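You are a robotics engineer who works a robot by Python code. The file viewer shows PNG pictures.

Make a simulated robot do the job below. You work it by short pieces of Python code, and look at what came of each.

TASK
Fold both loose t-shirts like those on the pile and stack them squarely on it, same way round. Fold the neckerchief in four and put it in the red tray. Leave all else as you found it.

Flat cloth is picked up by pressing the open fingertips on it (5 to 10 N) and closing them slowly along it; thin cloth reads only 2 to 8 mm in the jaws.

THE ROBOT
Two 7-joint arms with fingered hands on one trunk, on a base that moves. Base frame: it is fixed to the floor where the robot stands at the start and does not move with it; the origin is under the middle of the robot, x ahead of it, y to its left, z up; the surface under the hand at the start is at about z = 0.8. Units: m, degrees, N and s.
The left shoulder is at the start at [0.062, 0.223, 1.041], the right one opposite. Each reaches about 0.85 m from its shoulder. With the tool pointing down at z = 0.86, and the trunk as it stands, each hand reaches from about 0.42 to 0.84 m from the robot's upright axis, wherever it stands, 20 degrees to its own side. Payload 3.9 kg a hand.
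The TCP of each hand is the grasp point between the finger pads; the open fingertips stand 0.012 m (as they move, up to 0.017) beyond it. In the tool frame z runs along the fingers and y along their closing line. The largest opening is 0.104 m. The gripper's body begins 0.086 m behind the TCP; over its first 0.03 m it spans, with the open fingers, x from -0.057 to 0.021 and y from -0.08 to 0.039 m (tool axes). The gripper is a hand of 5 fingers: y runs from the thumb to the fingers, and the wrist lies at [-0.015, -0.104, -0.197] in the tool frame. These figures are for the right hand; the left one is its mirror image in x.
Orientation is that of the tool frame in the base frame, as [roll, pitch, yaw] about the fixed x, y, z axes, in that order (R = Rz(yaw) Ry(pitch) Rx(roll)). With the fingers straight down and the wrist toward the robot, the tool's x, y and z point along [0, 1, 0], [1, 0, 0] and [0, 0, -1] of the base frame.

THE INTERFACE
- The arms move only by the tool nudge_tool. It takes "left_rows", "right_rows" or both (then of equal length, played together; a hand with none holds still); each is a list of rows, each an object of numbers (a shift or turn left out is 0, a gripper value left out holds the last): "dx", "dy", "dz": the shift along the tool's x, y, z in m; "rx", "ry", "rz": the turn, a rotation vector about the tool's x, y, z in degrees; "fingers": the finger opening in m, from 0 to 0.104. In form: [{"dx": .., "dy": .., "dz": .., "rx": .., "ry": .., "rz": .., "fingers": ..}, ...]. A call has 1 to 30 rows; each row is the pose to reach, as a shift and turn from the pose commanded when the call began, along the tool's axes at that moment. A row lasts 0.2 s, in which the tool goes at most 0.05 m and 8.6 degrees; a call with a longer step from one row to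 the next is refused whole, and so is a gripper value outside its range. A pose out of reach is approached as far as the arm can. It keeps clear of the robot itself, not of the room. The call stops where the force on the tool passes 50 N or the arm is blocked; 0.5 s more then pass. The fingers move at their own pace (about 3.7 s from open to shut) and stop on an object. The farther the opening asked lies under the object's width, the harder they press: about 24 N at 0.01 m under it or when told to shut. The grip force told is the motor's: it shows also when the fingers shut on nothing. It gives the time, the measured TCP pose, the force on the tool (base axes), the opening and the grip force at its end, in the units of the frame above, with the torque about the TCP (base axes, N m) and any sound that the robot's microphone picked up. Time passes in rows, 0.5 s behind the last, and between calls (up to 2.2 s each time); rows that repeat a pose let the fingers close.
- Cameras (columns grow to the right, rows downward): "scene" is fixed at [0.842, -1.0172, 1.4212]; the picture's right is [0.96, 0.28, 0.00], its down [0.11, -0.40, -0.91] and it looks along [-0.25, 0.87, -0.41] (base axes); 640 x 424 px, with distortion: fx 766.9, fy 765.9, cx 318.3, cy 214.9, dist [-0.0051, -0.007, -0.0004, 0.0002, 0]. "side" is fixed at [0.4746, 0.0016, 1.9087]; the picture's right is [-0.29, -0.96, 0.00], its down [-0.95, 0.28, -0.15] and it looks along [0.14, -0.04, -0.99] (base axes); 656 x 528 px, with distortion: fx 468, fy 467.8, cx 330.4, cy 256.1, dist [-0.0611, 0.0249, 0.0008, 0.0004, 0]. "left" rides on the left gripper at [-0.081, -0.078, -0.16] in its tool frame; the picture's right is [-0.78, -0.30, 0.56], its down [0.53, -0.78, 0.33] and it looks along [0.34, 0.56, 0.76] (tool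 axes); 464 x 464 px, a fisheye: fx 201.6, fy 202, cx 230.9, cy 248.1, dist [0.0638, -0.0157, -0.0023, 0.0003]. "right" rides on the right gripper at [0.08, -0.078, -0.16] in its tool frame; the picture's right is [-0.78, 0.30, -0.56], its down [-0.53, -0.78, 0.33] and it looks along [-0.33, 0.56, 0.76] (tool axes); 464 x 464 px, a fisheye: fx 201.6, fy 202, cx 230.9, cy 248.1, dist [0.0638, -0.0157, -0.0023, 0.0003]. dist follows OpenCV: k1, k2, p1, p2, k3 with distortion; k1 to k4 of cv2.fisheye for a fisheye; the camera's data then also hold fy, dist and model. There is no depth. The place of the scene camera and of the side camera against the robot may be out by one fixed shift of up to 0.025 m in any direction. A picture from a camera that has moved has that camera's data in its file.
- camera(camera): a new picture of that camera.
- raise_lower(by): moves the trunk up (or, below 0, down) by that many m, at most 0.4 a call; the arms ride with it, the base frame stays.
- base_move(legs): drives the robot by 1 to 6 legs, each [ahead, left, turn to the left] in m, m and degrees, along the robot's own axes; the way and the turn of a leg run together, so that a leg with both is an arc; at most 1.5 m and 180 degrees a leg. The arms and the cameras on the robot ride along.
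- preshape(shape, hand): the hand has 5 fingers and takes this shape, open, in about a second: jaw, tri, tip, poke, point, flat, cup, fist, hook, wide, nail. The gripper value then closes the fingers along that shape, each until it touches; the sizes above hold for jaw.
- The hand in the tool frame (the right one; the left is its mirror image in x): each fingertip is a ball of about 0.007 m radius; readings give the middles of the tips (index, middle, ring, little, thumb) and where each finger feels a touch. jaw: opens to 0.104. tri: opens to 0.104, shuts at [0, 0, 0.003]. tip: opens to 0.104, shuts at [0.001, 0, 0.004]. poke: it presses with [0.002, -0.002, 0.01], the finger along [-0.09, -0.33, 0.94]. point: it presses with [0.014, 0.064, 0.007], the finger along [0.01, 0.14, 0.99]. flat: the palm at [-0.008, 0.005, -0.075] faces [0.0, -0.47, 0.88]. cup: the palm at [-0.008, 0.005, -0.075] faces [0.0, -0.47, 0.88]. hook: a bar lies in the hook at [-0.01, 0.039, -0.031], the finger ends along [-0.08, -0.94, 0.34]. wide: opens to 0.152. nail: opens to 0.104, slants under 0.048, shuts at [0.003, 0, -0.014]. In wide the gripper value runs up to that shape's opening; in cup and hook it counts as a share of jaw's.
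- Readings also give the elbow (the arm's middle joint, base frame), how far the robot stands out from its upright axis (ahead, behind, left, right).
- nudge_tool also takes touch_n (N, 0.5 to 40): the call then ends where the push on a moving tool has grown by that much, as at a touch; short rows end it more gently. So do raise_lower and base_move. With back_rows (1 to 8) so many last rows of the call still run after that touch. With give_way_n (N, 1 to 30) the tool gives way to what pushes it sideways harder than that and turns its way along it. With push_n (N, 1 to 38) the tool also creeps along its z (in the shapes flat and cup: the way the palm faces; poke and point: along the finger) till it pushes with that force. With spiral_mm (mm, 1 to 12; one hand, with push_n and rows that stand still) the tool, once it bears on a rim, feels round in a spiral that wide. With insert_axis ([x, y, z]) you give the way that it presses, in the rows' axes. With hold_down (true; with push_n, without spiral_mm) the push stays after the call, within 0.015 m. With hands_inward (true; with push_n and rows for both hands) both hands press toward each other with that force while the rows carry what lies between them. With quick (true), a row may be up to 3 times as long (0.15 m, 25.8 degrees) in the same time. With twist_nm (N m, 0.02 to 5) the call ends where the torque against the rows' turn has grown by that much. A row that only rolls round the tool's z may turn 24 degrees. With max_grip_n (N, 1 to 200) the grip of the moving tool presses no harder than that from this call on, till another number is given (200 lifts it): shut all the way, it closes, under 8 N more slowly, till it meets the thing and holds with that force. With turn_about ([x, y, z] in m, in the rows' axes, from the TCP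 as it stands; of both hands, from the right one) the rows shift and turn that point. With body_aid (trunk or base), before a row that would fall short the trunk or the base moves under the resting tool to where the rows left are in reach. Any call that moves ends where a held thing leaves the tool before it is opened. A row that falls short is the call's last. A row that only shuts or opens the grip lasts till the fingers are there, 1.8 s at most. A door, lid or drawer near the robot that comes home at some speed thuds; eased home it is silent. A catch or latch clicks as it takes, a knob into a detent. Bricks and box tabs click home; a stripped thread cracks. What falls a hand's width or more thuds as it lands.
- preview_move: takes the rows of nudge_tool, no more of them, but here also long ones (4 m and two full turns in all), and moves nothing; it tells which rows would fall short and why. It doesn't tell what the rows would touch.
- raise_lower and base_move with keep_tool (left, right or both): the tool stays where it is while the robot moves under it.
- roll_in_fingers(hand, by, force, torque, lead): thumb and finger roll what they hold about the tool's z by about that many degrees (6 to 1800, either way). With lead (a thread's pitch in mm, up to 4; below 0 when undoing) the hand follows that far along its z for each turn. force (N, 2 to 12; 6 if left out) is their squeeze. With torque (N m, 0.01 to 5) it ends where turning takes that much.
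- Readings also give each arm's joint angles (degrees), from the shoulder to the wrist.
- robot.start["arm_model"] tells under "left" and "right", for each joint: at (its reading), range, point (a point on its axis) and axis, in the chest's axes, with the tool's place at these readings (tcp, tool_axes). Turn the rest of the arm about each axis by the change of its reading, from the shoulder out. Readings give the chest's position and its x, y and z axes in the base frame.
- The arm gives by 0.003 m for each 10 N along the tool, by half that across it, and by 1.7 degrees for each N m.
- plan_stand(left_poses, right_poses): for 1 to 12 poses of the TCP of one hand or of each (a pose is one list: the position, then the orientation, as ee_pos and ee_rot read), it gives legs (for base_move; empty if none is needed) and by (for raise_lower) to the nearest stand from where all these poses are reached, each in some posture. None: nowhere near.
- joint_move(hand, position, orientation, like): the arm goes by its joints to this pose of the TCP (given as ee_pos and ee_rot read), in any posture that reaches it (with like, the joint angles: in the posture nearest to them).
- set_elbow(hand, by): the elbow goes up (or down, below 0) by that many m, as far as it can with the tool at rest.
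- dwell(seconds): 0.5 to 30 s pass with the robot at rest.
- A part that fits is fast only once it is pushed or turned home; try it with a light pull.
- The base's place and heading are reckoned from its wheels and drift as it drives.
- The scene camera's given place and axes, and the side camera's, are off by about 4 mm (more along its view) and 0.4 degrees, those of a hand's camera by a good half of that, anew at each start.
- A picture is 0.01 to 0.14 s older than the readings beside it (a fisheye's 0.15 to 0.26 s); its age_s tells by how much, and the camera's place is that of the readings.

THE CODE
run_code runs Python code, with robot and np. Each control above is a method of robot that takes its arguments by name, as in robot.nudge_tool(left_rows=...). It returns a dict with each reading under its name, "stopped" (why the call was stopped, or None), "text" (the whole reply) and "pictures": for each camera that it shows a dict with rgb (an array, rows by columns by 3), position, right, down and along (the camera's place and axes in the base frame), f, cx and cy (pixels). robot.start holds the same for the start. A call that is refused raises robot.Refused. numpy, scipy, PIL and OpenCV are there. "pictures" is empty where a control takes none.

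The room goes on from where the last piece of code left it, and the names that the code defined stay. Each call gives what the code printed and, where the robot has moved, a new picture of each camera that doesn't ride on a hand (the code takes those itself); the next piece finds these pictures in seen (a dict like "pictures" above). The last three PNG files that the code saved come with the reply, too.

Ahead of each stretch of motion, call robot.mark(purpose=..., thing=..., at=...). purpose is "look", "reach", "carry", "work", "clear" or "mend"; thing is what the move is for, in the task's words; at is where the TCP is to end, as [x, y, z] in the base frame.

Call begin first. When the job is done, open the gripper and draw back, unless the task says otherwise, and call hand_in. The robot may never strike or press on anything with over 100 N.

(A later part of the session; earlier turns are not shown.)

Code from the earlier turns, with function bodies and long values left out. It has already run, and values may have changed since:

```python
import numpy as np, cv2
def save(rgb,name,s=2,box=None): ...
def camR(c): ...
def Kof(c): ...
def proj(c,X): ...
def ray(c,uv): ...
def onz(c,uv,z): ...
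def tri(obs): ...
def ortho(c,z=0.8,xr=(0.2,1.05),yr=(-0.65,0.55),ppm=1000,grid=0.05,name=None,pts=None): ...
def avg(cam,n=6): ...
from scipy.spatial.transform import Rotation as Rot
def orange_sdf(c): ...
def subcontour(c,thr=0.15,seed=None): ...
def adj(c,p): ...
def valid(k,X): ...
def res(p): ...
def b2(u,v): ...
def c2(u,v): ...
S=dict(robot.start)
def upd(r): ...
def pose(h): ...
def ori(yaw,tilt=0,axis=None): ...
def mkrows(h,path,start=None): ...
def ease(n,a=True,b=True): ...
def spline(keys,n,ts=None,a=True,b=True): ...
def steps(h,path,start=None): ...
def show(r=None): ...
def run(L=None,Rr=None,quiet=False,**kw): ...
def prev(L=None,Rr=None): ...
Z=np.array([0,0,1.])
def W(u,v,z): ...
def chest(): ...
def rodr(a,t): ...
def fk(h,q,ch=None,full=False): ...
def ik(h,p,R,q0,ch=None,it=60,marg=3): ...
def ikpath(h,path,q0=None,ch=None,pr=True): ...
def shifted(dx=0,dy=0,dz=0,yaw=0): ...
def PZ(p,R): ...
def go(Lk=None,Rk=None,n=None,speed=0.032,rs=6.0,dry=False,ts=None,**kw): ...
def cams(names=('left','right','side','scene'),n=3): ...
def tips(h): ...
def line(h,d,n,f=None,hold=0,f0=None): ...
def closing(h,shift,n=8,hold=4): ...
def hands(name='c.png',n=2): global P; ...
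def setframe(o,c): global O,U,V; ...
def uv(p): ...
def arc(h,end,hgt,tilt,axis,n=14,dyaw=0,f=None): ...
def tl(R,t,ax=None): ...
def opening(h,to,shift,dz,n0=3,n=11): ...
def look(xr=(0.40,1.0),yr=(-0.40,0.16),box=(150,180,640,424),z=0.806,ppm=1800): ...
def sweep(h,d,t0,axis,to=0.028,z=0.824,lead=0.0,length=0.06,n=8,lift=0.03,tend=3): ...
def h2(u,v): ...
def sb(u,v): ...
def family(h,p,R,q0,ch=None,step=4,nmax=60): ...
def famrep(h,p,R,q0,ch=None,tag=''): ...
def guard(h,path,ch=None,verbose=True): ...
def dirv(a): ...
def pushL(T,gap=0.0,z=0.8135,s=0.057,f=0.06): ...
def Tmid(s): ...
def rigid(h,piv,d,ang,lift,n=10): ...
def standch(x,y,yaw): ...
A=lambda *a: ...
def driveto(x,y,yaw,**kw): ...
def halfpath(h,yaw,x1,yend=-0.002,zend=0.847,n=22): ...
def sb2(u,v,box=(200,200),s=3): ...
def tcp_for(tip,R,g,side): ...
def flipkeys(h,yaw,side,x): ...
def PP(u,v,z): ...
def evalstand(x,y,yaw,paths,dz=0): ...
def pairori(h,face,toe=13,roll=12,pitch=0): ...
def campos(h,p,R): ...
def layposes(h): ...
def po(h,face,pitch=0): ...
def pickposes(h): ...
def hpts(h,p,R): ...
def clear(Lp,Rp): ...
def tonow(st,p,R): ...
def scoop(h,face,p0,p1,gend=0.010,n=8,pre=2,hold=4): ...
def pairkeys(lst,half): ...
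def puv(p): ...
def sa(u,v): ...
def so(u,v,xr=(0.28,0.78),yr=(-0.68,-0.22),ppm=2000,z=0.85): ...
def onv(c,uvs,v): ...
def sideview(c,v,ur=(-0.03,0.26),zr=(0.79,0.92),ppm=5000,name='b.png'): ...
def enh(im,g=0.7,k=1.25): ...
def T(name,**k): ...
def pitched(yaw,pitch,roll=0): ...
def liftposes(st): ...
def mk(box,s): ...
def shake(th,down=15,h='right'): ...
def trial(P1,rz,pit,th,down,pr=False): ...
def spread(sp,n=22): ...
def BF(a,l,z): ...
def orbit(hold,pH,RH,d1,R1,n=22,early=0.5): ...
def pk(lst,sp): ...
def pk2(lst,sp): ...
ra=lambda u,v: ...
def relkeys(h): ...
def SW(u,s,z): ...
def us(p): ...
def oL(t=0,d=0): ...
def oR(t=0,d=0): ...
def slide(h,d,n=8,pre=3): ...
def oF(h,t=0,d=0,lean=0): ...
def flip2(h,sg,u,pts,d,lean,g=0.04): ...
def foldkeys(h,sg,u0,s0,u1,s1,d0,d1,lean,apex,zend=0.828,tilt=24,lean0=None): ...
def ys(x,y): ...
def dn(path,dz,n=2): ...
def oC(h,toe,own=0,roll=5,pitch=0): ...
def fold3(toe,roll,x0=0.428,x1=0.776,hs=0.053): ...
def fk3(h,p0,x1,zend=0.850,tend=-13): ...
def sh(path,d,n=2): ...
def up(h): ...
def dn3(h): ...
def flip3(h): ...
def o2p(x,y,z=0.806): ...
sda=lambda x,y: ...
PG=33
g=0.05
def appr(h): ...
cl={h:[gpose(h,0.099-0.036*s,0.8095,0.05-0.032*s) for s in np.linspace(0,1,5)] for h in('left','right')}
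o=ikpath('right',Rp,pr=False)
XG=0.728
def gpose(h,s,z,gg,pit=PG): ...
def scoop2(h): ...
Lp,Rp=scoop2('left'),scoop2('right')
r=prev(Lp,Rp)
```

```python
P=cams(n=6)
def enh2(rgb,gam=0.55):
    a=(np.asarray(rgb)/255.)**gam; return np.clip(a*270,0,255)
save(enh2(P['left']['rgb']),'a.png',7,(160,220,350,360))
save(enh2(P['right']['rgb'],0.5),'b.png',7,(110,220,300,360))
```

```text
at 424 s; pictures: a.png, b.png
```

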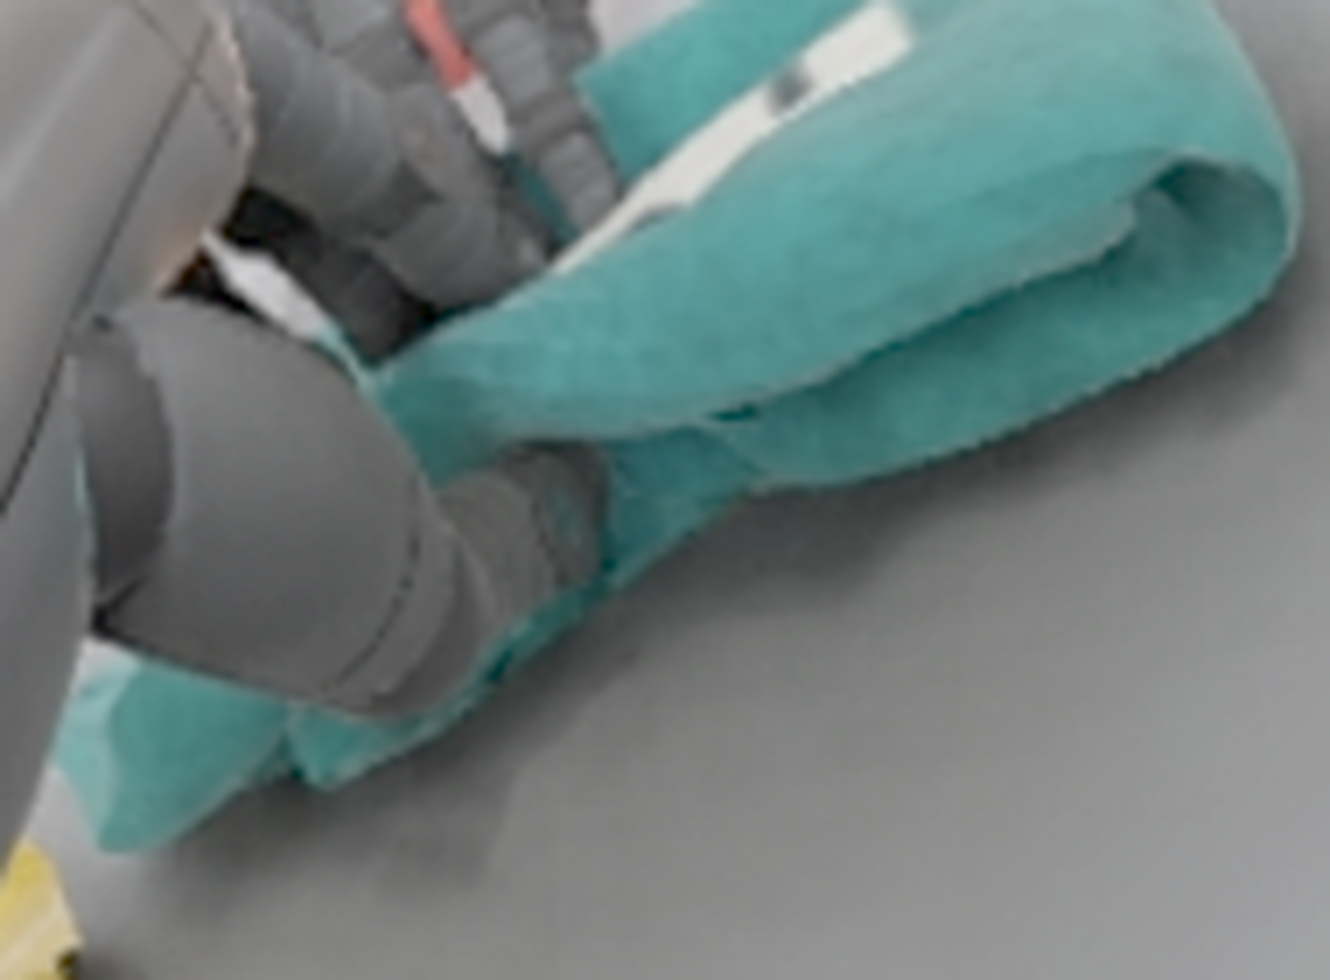

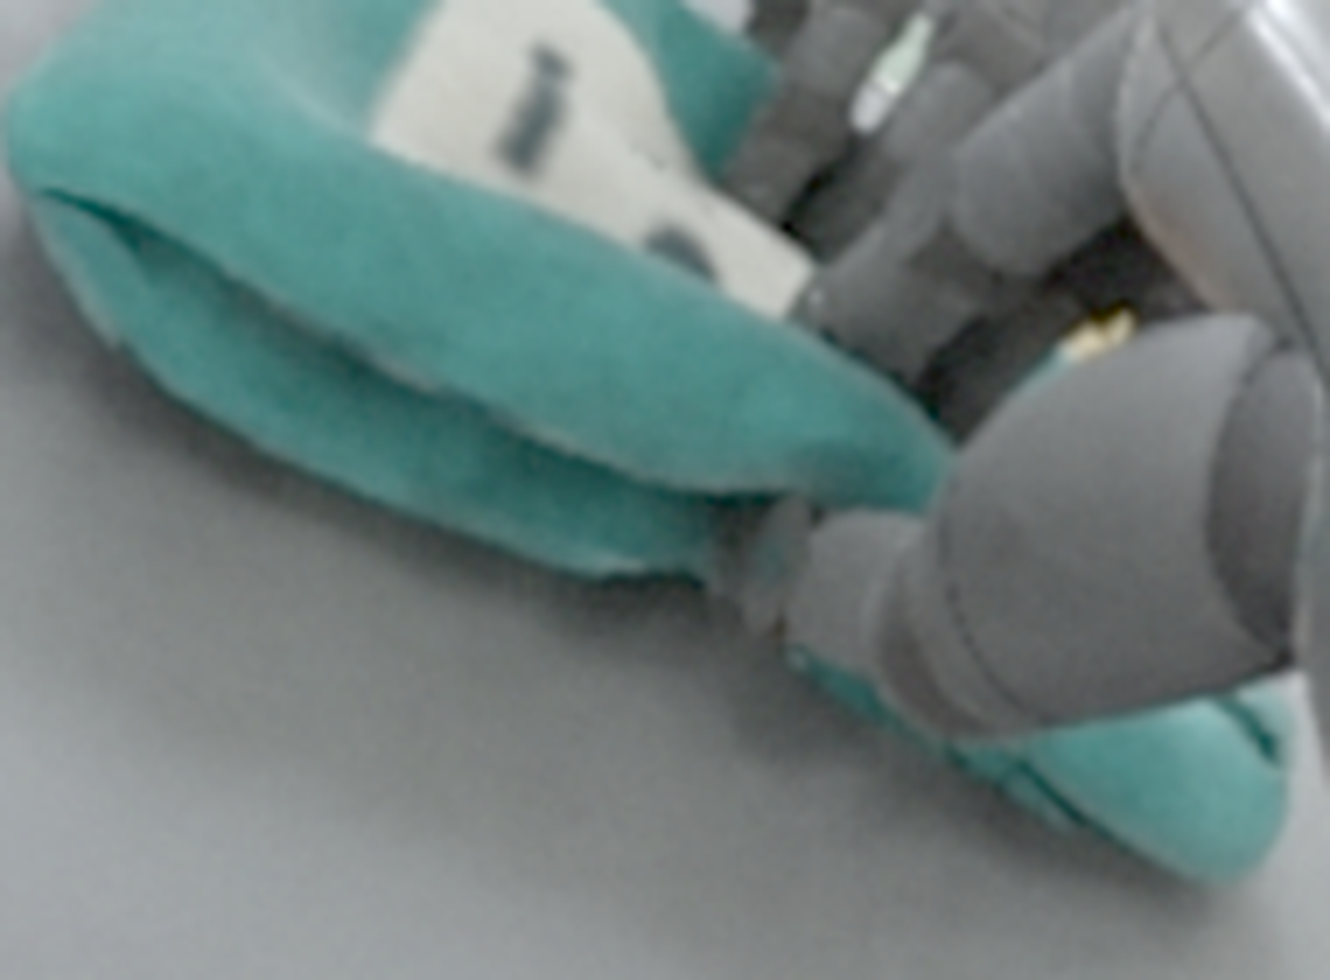

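```python
la7=mk((160,220,350,360),7); ra7=mk((110,220,300,360),7)
def ony(c,q,y):
    d=ray(c,q)[0]; t=(y-c['position'][1])/d[1]; return np.round(c['position']+d*t,3)
print(P['left']['position'],P['right']['position'])
for q in [(1295,200),(1270,285),(1200,340),(1100,392),(1000,440),(850,485),(750,490),(620,590),(330,790)]:
    print('L',q,[ony(P['left'],la7(*q),y) for y in (0.08,0.07,0.06)])
for q in [(8,150),(50,260),(150,385),(300,470),(450,530),(600,578),(790,660),(1060,828)]:
    print('R',q,[ony(P['right'],ra7(*q),y) for y in (-0.08,-0.07,-0.06)])
```

```text
[0.6484 0.209  0.8953] [ 0.6486 -0.2079  0.8959]
L (1295, 200) [array([0.629, 0.08 , 0.816]), array([0.628, 0.07 , 0.81 ]), array([0.626, 0.06 , 0.804])]
L (1270, 285) [array([0.636, 0.08 , 0.809]), array([0.635, 0.07 , 0.803]), array([0.634, 0.06 , 0.796])]
L (1200, 340) [array([0.645, 0.08 , 0.808]), array([0.644, 0.07 , 0.802]), array([0.644, 0.06 , 0.795])]
L (1100, 392) [array([0.657, 0.08 , 0.809]), array([0.657, 0.07 , 0.803]), array([0.658, 0.06 , 0.796])]
L (1000, 440) [array([0.668, 0.08 , 0.811]), array([0.67 , 0.07 , 0.804]), array([0.671, 0.06 , 0.797])]
L (850, 485) [array([0.685, 0.08 , 0.815]), array([0.687, 0.07 , 0.809]), array([0.69 , 0.06 , 0.803])]
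L (750, 490) [array([0.694, 0.08 , 0.821]), array([0.697, 0.07 , 0.815]), array([0.701, 0.06 , 0.809])]
L (620, 590) [array([0.714, 0.08 , 0.818]), array([0.719, 0.07 , 0.812]), array([0.724, 0.06 , 0.806])]
L (330, 790) [array([0.765, 0.08 , 0.811]), array([0.775, 0.07 , 0.804]), array([0.784, 0.06 , 0.798])]
R (8, 150) [array([ 0.623, -0.08 ,  0.819]), array([ 0.621, -0.07 ,  0.813]), array([ 0.619, -0.06 ,  0.807])]
R (50, 260) [array([ 0.632, -0.08 ,  0.811]), array([ 0.631, -0.07 ,  0.804]), array([ 0.63 , -0.06 ,  0.797])]
R (150, 385) [array([ 0.648, -0.08 ,  0.804]), array([ 0.648, -0.07 ,  0.797]), array([ 0.648, -0.06 ,  0.79 ])]
R (300, 470) [array([ 0.666, -0.08 ,  0.805]), array([ 0.668, -0.07 ,  0.797]), array([ 0.669, -0.06 ,  0.79 ])]
R (450, 530) [array([ 0.684, -0.08 ,  0.808]), array([ 0.687, -0.07 ,  0.801]), array([ 0.689, -0.06 ,  0.794])]
R (600, 578) [array([ 0.701, -0.08 ,  0.812]), array([ 0.705, -0.07 ,  0.805]), array([ 0.709, -0.06 ,  0.798])]
R (790, 660) [array([ 0.726, -0.08 ,  0.814]), array([ 0.732, -0.07 ,  0.807]), array([ 0.738, -0.06 ,  0.801])]
R (1060, 828) [array([ 0.776, -0.08 ,  0.809]), array([ 0.786, -0.07 ,  0.802]), array([ 0.796, -0.06 ,  0.795])]
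at 424 s; pictures: none, as the robot has not moved
```

```python
def fpose(h,x,s,z,gg,pit,d,y0=0.0,f=None):
    sg=1 if h=='left' else -1; R=oF(h,pit,d,0)
    return (tcp_for(A(x,y0+sg*s,z),R,gg,1),R,gg if f is None else f)
def reopen(h):
    ks=[fpose(h,0.729,0.038,0.833,0.018,36,1,f=0.06),fpose(h,0.730,0.042,0.840,0.038,28,6,f=0.06),fpose(h,0.733,0.047,0.836,0.058,16,22,f=0.06),fpose(h,0.734,0.046,0.821,0.06,6,30,f=0.06)]
    return spline([(*pose(h),None)]+ks,14,[0,3,7,11,14],a=False)
Lp,Rp=reopen('left'),reopen('right')
for p,R,f in Lp[::2]: print(np.round(p,3))
guard('left',Lp); guard('right',Rp); print(clear(Lp,Rp)); r=prev(Lp,Rp)
```

```text
[0.729 0.048 0.824]
[0.729 0.055 0.827]
[0.728 0.062 0.83 ]
[0.727 0.07  0.831]
[0.722 0.079 0.83 ]
[0.718 0.08  0.828]
[0.716 0.079 0.822]
left margins [99 39 64 30 34 39 71] elbow z>=1.00 wrist z>=0.91 err 0.000 end q [ 71  35 -83  79  89 -41 -24]
right margins [100  36  66  26  35  38  70] elbow z>=1.00 wrist z>=0.91 err 0.000 end q [ 70  33 -81  77  89 -42 -25]
[0.038 0.042 0.047 0.052 0.058 0.064 0.071 0.076 0.078 0.076 0.069 0.063
 0.058 0.055]
every row is in reach
left fingertips at the last pose, as now bent (base frame): [[0.716, 0.065, 0.818], [0.731, 0.074, 0.818], [0.744, 0.085, 0.821], [0.756, 0.093, 0.834], [0.711, 0.083, 0.82]]
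right fingertips at the last pose, as now bent (base frame): [[0.711, -0.068, 0.816], [0.727, -0.078, 0.815], [0.739, -0.091, 0.819], [0.752, -0.099, 0.832], [0.708, -0.088, 0.815]]
at 424 s; pictures: scene, side
```

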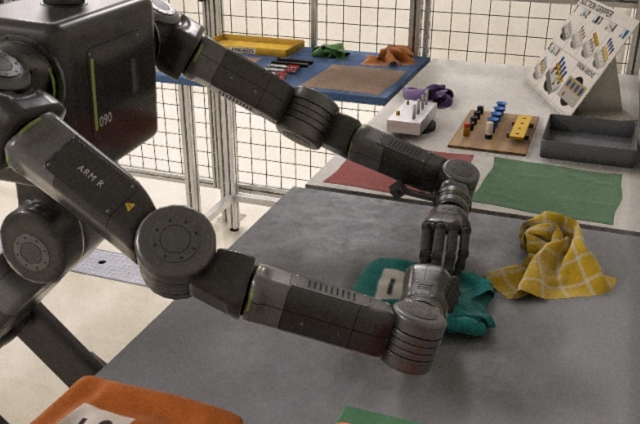

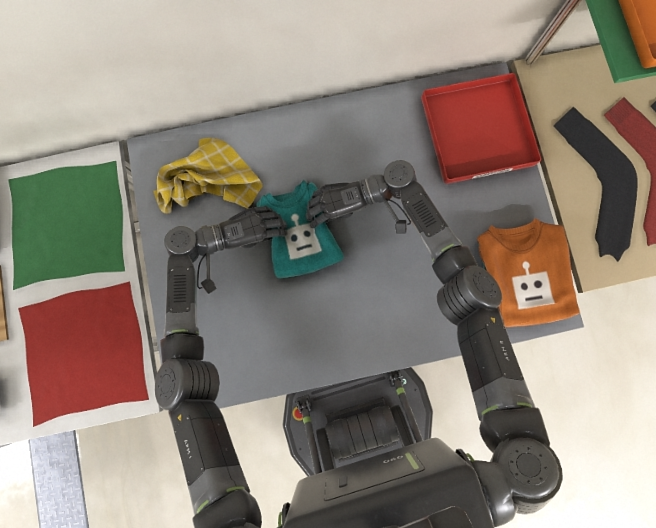

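```python
robot.mark(purpose='mend',thing='folded teal t-shirt (grip missed the bottom half)',at=[float(v) for v in Lp[-1][0]])
run(Lp,Rp); print(tips('left'),tips('right'))
look(xr=(0.28,0.90),yr=(-0.33,0.33),box=(280,180,560,400),ppm=1500)
```

```text
left [0.7152 0.0779 0.8217] [174.0, 0.2, 30.0] F [0.5, -0.1, 1.3] gap 0.0343 grip 1.5 q [72.5, 35.2, -84.9, 79.4, 90.7, -39.4, -23.2]
right [ 0.7149 -0.0787  0.821 ] [173.7, -0.3, 150.1] F [-0.4, -0.4, 0.1] gap 0.0593 grip 0.1 q [72.3, 33.3, -84.4, 78.0, 91.4, -39.8, -24.7]
[[0.7213 0.0552 0.82  ]
 [0.7358 0.0644 0.8215]
 [0.7479 0.0764 0.8237]
 [0.7609 0.0844 0.8352]
 [0.7028 0.1008 0.8157]] [[ 0.7279 -0.0444  0.8204]
 [ 0.7427 -0.052   0.8205]
 [ 0.7572 -0.0602  0.8242]
 [ 0.7699 -0.0661  0.8372]
 [ 0.6963 -0.1108  0.8137]]
at 427 s; pictures: scene, side, c.png, a.png, b.png
```

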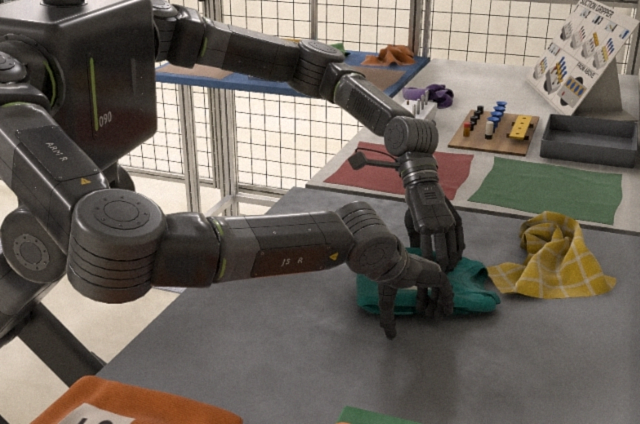

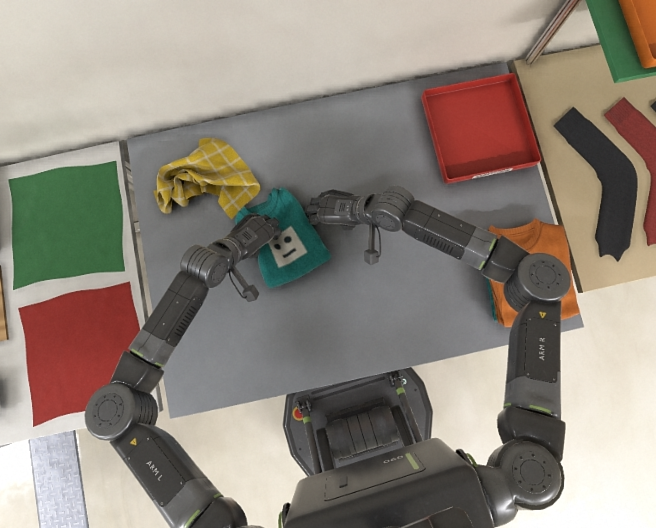

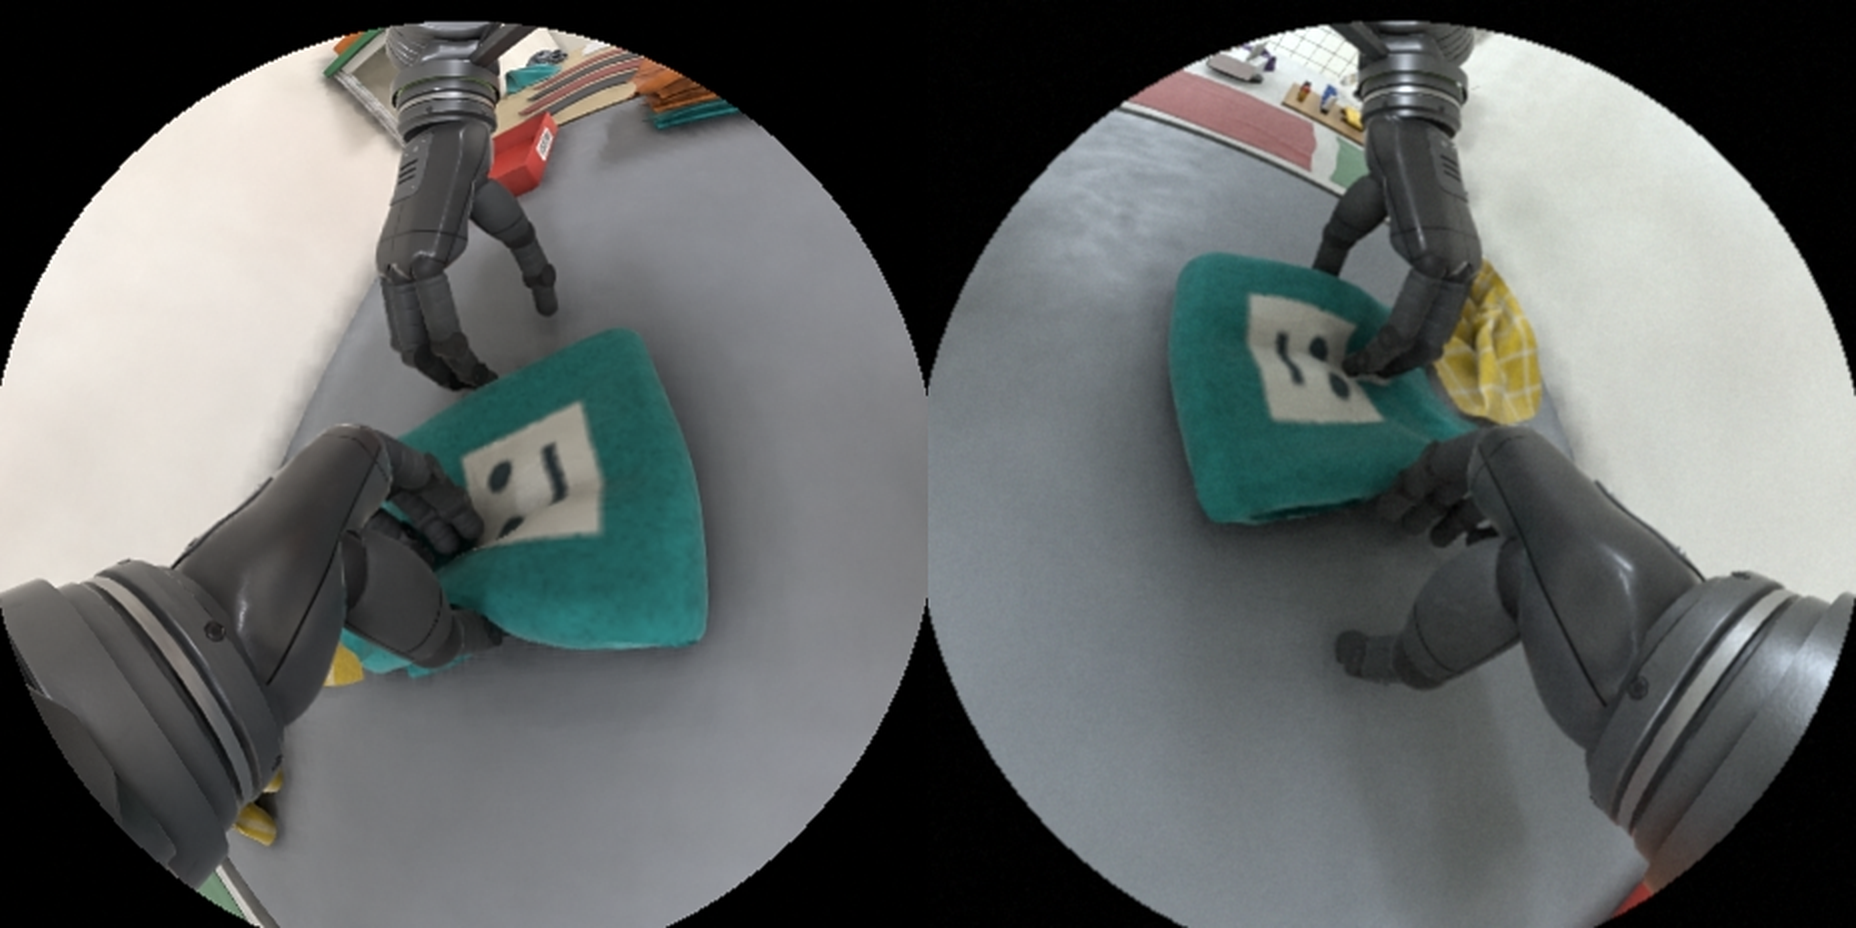

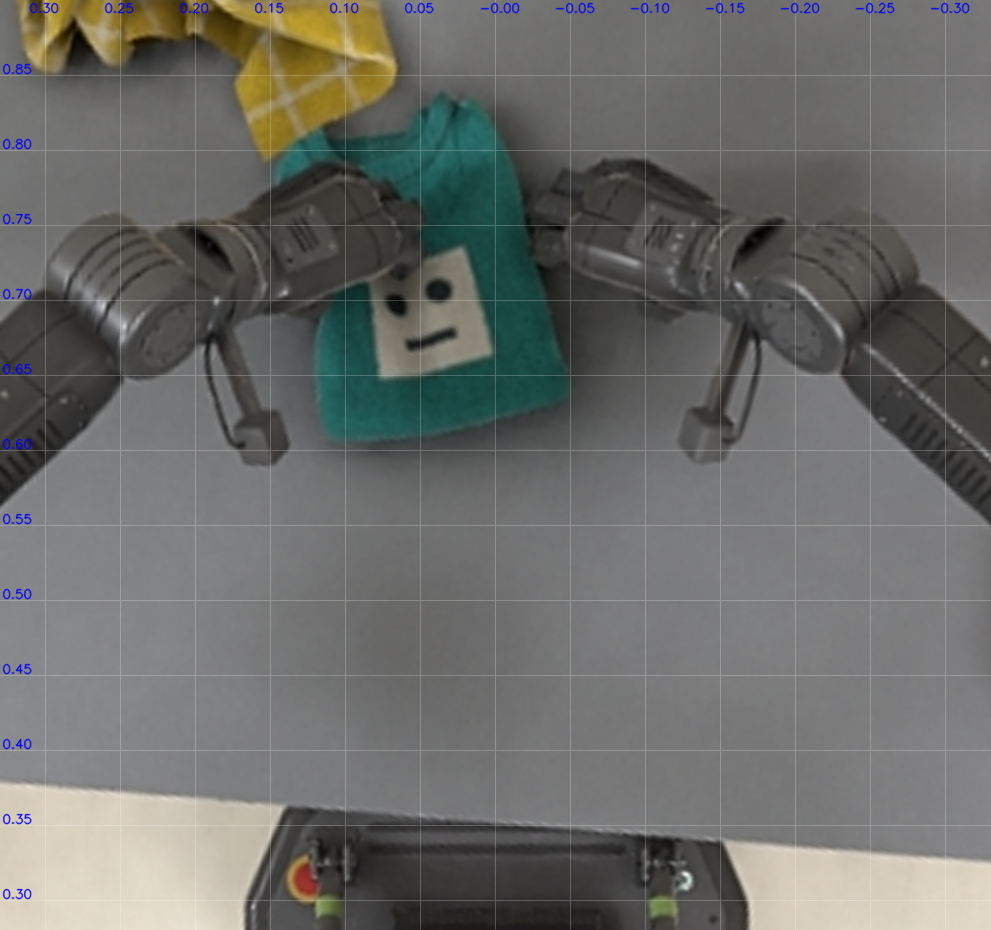

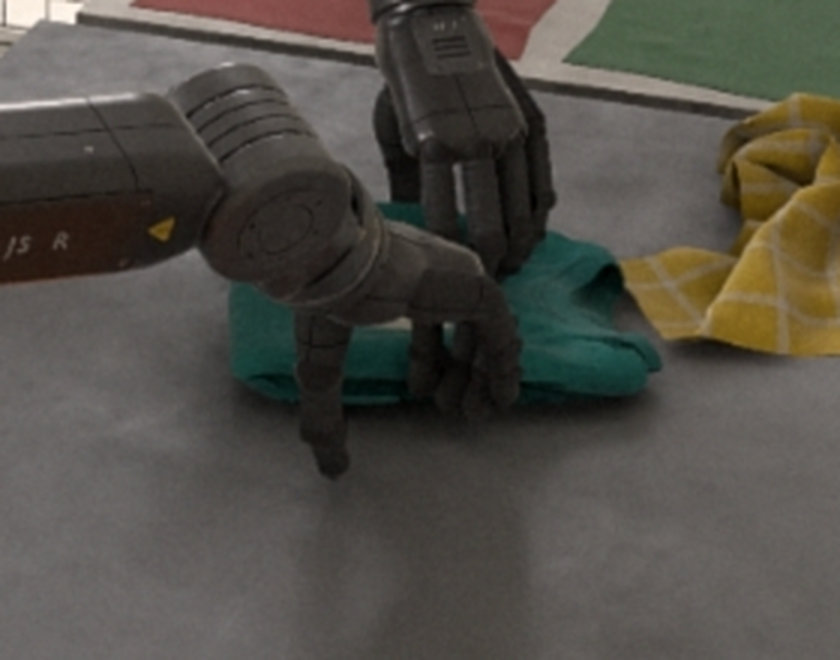

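```python
def pk_pose(h,c,ang,u,s,z,gg,pit,d,side=1,f=None):
    "fingertip (side=+1) or thumb (-1) at packet coordinates u,s; c = centre of the fold edge"
    sg=1 if h=='left' else -1
    R=pitched(ang-sg*(90-d),pit)
    t=A(c[0],c[1],0)+dirv(ang)*u+dirv(ang+90)*sg*s+Z*z
    return (tcp_for(t,R,gg,side),R,gg if f is None else f)
c0=(0.620,0.026); a0=12.5
r1=pk_pose('right',c0,a0,0.115,0.043,0.821,0.06,6,28); l1=pk_pose('left',c0,a0,0.115,0.043,0.821,0.06,6,28)
pr,Rr_=pose('right'); pl,Rl=pose('left')
Rp=spline([(pr,Rr_,None),(pr+A(0.002,0.004,0.026),Rr_,None),(r1[0]+A(-0.001,-0.008,0.028),r1[1],None),(r1[0],r1[1],None)],8)
Lp=spline([(pl,Rl,0.06),(pl+A(0.0,0.002,0.02),Rl,0.06),(l1[0]+A(0.0,0.0,0.02),l1[1],0.06),l1],8)
Lp=[(pl,Rl,0.06)]*7+Lp; Rp=Rp+[Rp[-1]]*7
guard('left',Lp); guard('right',Rp); print(clear(Lp,Rp)); r=prev(Lp,Rp)
```

```text
left margins [ 95  58  59  53  73  74 148] elbow z>=1.06 wrist z>=1.01 err 0.000 end q [ 73  44 -88  89  78 -35  -3]
right margins [ 95  43  63  58  61  63 123] elbow z>=1.05 wrist z>=1.01 err 0.000 end q [ 72  20 -80  60 103 -50 -49]
[ 0.055  0.053  0.045  0.032  0.019  0.01   0.001 -0.001  0.003  0.012
  0.027  0.043  0.05   0.049  0.049]
every row is in reach
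left fingertips at the last pose, as now bent (base frame): [[0.708, 0.102, 0.818], [0.721, 0.113, 0.819], [0.73, 0.128, 0.822], [0.742, 0.137, 0.834], [0.681, 0.142, 0.814]]
right fingertips at the last pose, as now bent (base frame): [[0.735, 0.01, 0.82], [0.751, 0.006, 0.82], [0.767, 0.001, 0.824], [0.782, -0.001, 0.836], [0.721, -0.063, 0.813]]
at 427 s; pictures: scene, side
```

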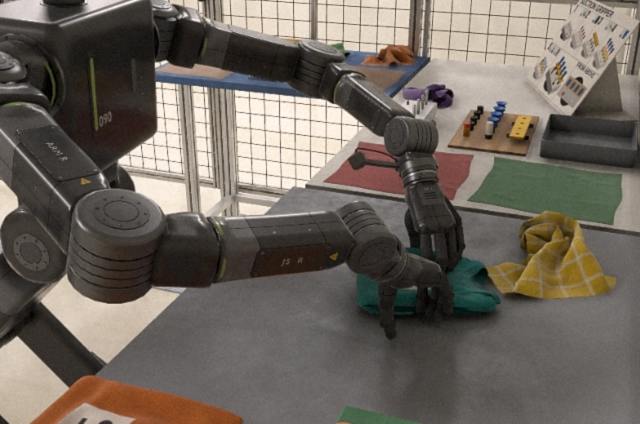

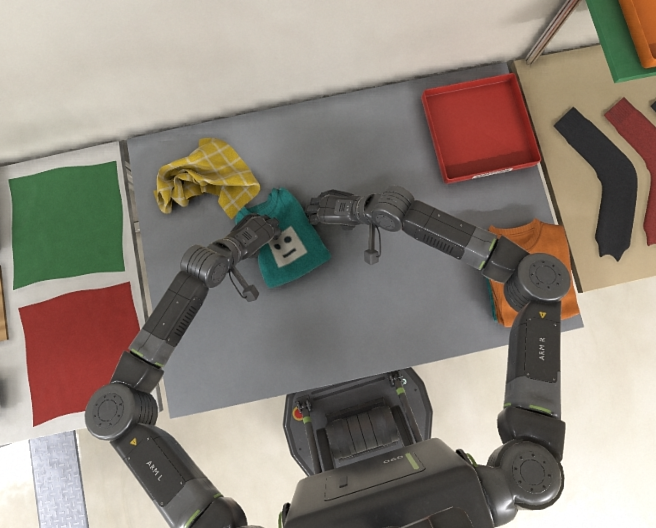

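```python
r1=pk_pose('right',c0,a0,0.115,0.056,0.820,0.06,5,28); l1=pk_pose('left',c0,a0,0.115,0.052,0.820,0.06,5,28)
Rp=spline([(pr,Rr_,None),(pr+A(0.002,0.0,0.028),Rr_,None),(r1[0]+A(-0.001,-0.008,0.028),r1[1],None),(r1[0],r1[1],None)],7)
Q1=pitched(-60,26); Q2=pitched(-54,20)
Lq=spline([(pl,Rl,0.06),(tcp_for(A(0.699,0.108,0.817),Q1,0.043,-1),Q1,0.06),(tcp_for(A(0.676,0.158,0.818),Q2,0.06,-1),Q2,0.06),l1],11,[0,4,8,11])
Lp=[(pl,Rl,0.06)]*4+Lq; Rp=Rp+[Rp[-1]]*8
guard('left',Lp); guard('right',Rp); print(clear(Lp,Rp)); r=prev(Lp,Rp)
if 'every row' in r['text'] and clear(Lp,Rp).min()>0.009:
    robot.mark(purpose='mend',thing='folded teal t-shirt (seat fingers on top)',at=[float(v) for v in Lp[-1][0]])
    run(Lp,Rp); print(tips('left'),tips('right'))
    look(xr=(0.28,0.90),yr=(-0.33,0.33),box=(280,180,560,400),ppm=1500)
```

```text
left margins [ 97  58  59  53  57  75 125] elbow z>=1.02 wrist z>=0.97 err 0.000 end q [ 73  44 -88  89  79 -36  -4]
right margins [ 95  44  63  57  60  62 122] elbow z>=1.05 wrist z>=1.01 err 0.000 end q [ 73  21 -80  59 104 -51 -50]
[0.056 0.057 0.048 0.035 0.025 0.022 0.03  0.042 0.053 0.07  0.084 0.083
 0.076 0.071 0.069]
every row is in reach
left fingertips at the last pose, as now bent (base frame): [[0.706, 0.11, 0.818], [0.719, 0.121, 0.819], [0.728, 0.137, 0.821], [0.74, 0.146, 0.833], [0.679, 0.151, 0.814]]
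right fingertips at the last pose, as now bent (base frame): [[0.738, -0.002, 0.819], [0.754, -0.007, 0.819], [0.77, -0.012, 0.823], [0.785, -0.014, 0.835], [0.724, -0.076, 0.814]]
left [0.696  0.1313 0.8202] [174.8, -0.1, 40.7] F [-0.3, 0.0, 0.6] gap 0.0595 grip 0.1 q [72.2, 44.8, -86.8, 90.4, 77.2, -36.6, -3.3]
right [ 0.7339 -0.0398  0.8207] [175.2, 0.1, 164.6] F [-0.6, -0.4, 1.1] gap 0.0611 grip 0.0 q [72.9, 21.5, -80.3, 60.4, 103.5, -51.2, -49.6]
[[0.7153 0.0985 0.8191]
 [0.7285 0.1105 0.8197]
 [0.7416 0.1215 0.8229]
 [0.7543 0.1297 0.8358]
 [0.6716 0.1598 0.8129]] [[ 0.7383 -0.0012  0.8183]
 [ 0.7544 -0.0073  0.8214]
 [ 0.7702 -0.0112  0.8231]
 [ 0.784  -0.0134  0.8362]
 [ 0.7239 -0.0757  0.8144]]
at 431 s; pictures: scene, side, c.png, a.png, b.png
```

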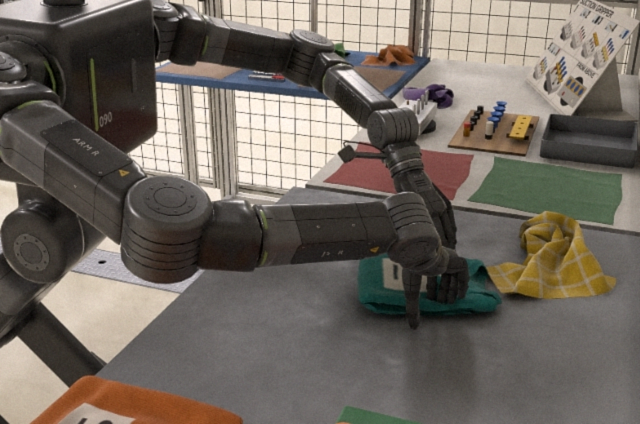

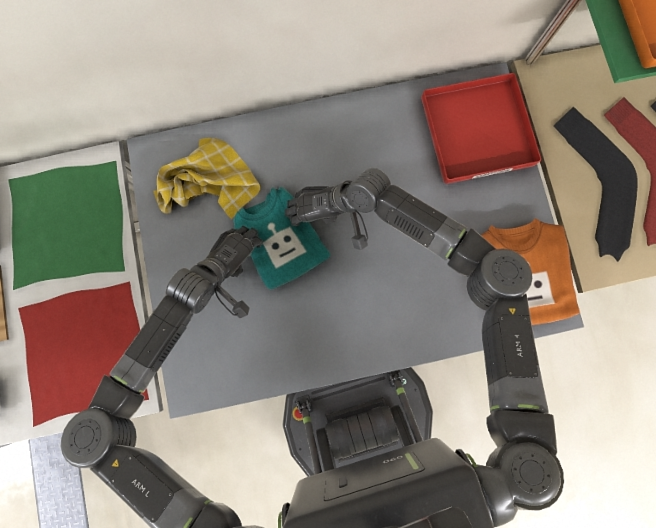

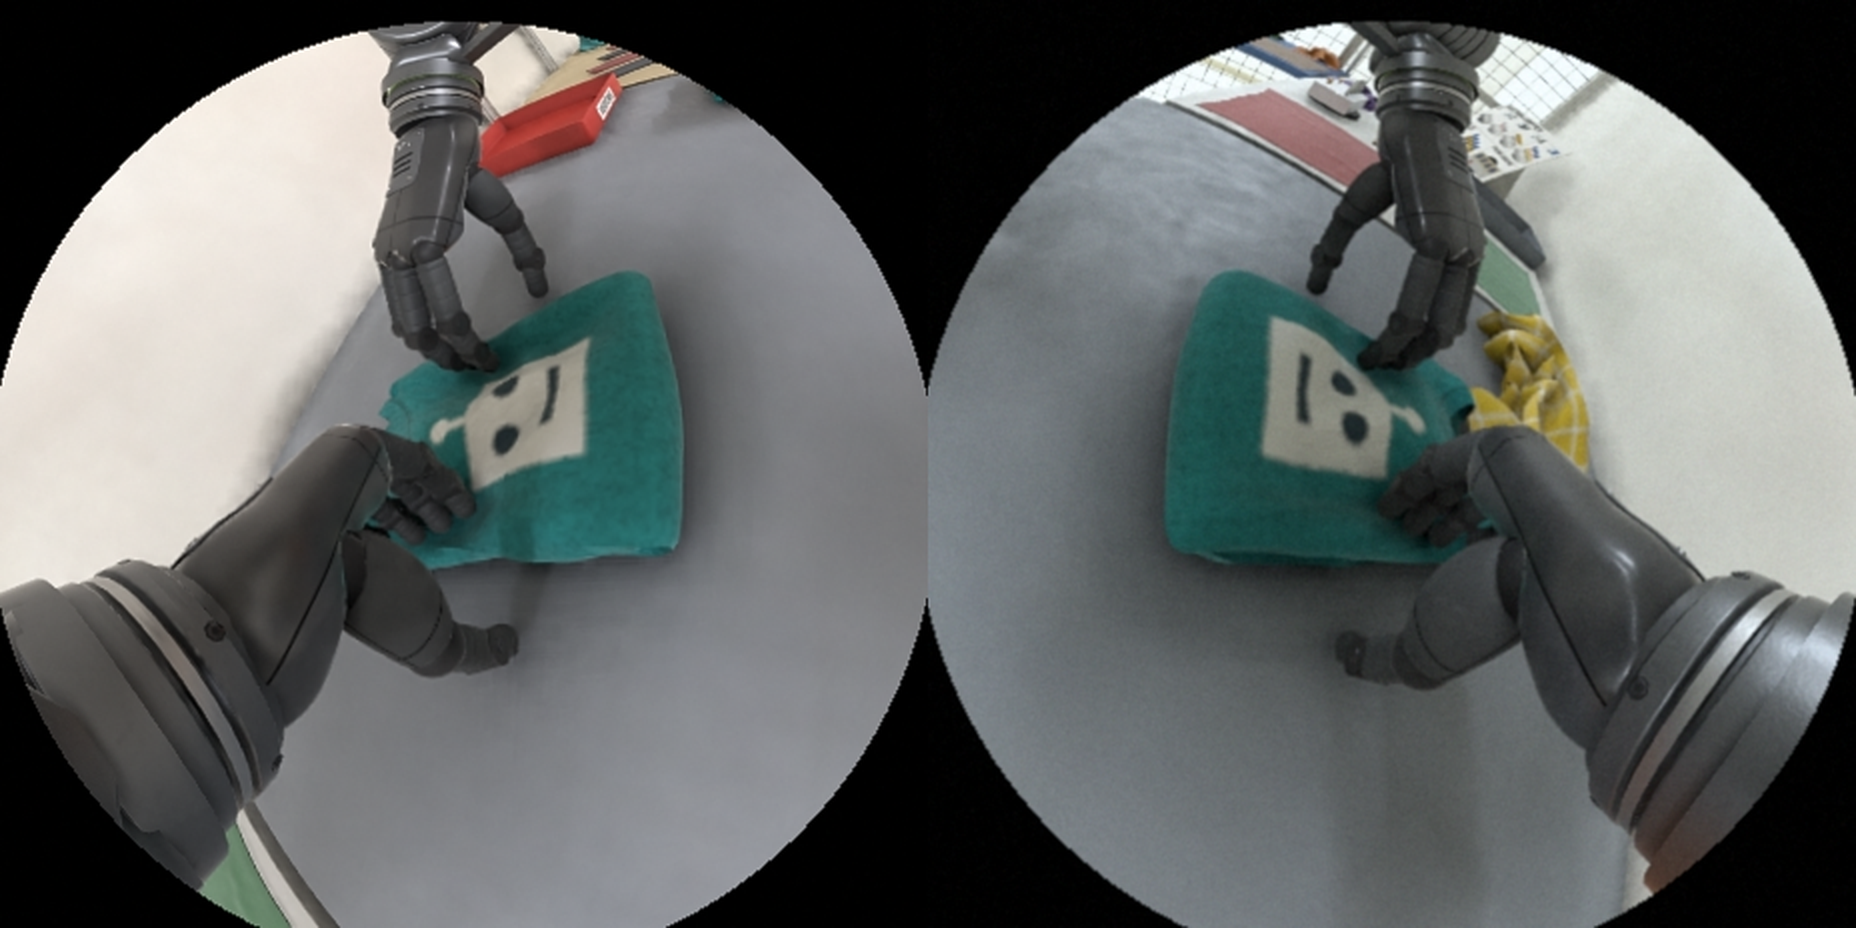

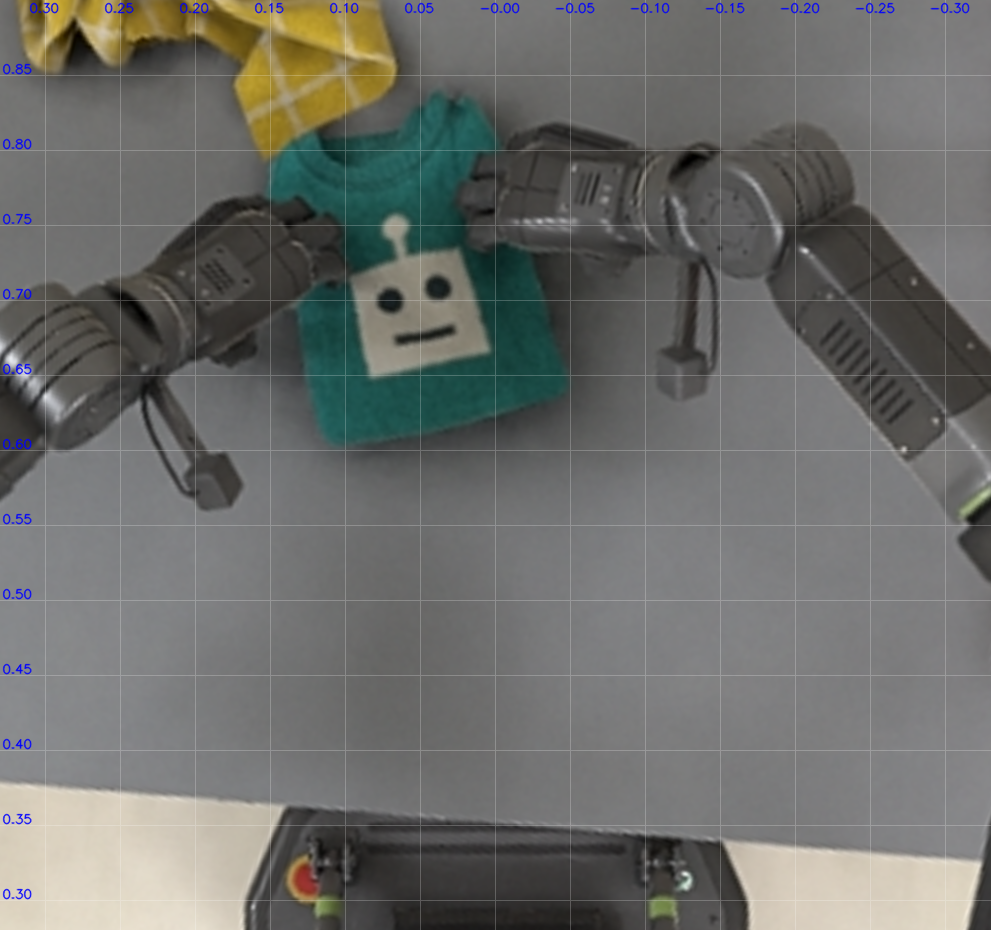

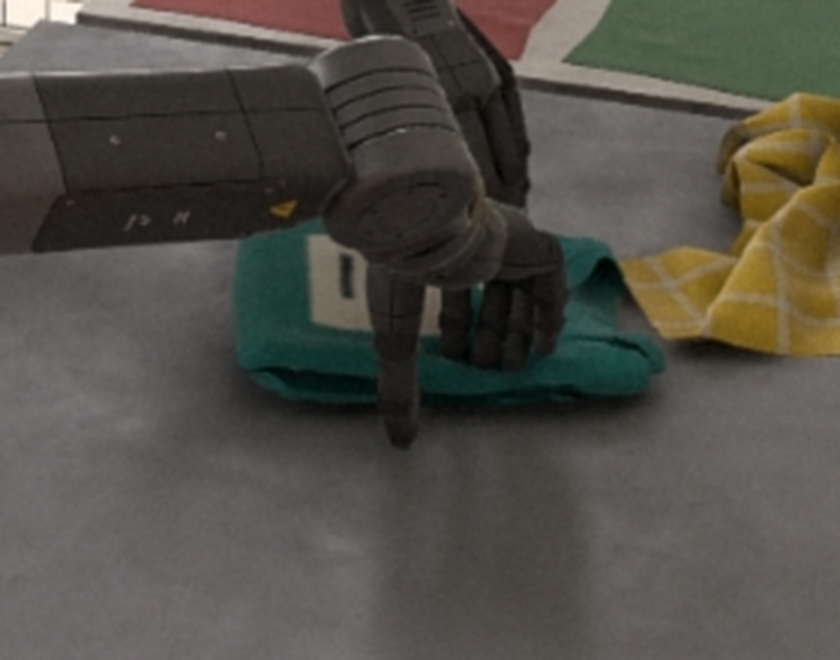

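```python
def rigid(h,c_from,a_from,c_to,a_to,n,dz=0,pre=0):
    p,R=pose(h); out=[]; c_from=A(*c_from,0); c_to=A(*c_to,0)
    piv=c_from+dirv(a_from)*0.115; piv1=c_to+dirv(a_to)*0.115
    for i in range(pre): out.append((p+Z*dz*(i+1)/pre,R,None))
    for s in ease(n,True,True):
        s=min(s,1); Tq=Rot.from_euler('z',(a_to-a_from)*s,degrees=True)
        out.append((piv+(piv1-piv)*s+Tq.apply(p-piv)+Z*dz,Tq*R,None))
    return out
c1=(0.465,0.020); a1=-4.2
Lp=rigid('left',c0,a0,c1,a1,12,-0.002,1); Rp=rigid('right',c0,a0,c1,a1,12,-0.002,1)
guard('left',Lp); guard('right',Rp); r=prev(Lp,Rp)
if 'every row' in r['text']:
    robot.mark(purpose='carry',thing='folded teal t-shirt (slide to table edge)',at=[0.36,0.095,0.82])
    run(Lp,Rp)
    r=upd(robot.base_move(legs=[[-0.19,0,0]])); show(r); print(S['robot x, y, heading'],tips('left'),tips('right'))
    look(xr=(0.15,0.65),yr=(-0.33,0.33),box=(60,180,360,400),ppm=1500)
```

```text
left margins [ 98  67  57  32  86  79 166] elbow z>=1.07 wrist z>=1.01 err 0.000 end q [ 69  53 -90 112  74 -36  -6]
right margins [ 97  44  56  28  60  64 122] elbow z>=1.05 wrist z>=1.01 err 0.000 end q [ 68  48 -90 116  55 -40  18]
every row is in reach
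left fingertips at the last pose, as now bent (base frame): [[0.578, 0.063, 0.817], [0.593, 0.069, 0.817], [0.609, 0.077, 0.82], [0.623, 0.081, 0.833], [0.553, 0.133, 0.811]]
right fingertips at the last pose, as now bent (base frame): [[0.57, -0.04, 0.817], [0.584, -0.05, 0.818], [0.597, -0.058, 0.821], [0.611, -0.065, 0.833], [0.535, -0.107, 0.811]]
left [0.5685 0.0991 0.8185] [174.8, 0.2, 23.9] F [0.8, 0.1, 1.5] gap 0.0598 grip 0.0 q [69.7, 52.6, -90.1, 112.0, 74.5, -36.3, -6.7]
right [ 0.5546 -0.0752  0.8179] [174.9, 0.2, 147.6] F [0.2, 0.0, 1.0] gap 0.059 grip 0.1 q [67.1, 48.6, -89.0, 117.0, 53.8, -40.9, 18.2]
left [0.3817 0.0999 0.8185] [174.8, 0.2, 23.8] F [-0.2, 0.4, 1.3] gap 0.0603 grip 0.1 q [69.7, 52.6, -90.1, 112.1, 74.4, -36.4, -6.5]
right [ 0.3683 -0.0731  0.8174] [174.9, 0.2, 147.5] F [0.0, -0.3, 2.0] gap 0.059 grip 0.1 q [66.9, 48.4, -88.9, 117.0, 53.6, -40.9, 18.4]
[-0.036, 0.0036, -0.8] [[0.3921 0.064  0.819 ]
 [0.4068 0.0705 0.8179]
 [0.4225 0.0772 0.8211]
 [0.4371 0.0814 0.8339]
 [0.3666 0.1342 0.8112]] [[ 0.3836 -0.0383  0.8169]
 [ 0.3971 -0.0474  0.8167]
 [ 0.4114 -0.0564  0.82  ]
 [ 0.4239 -0.0627  0.8331]
 [ 0.3482 -0.1045  0.8109]]
at 442 s; pictures: scene, side, c.png, a.png, b.png
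```

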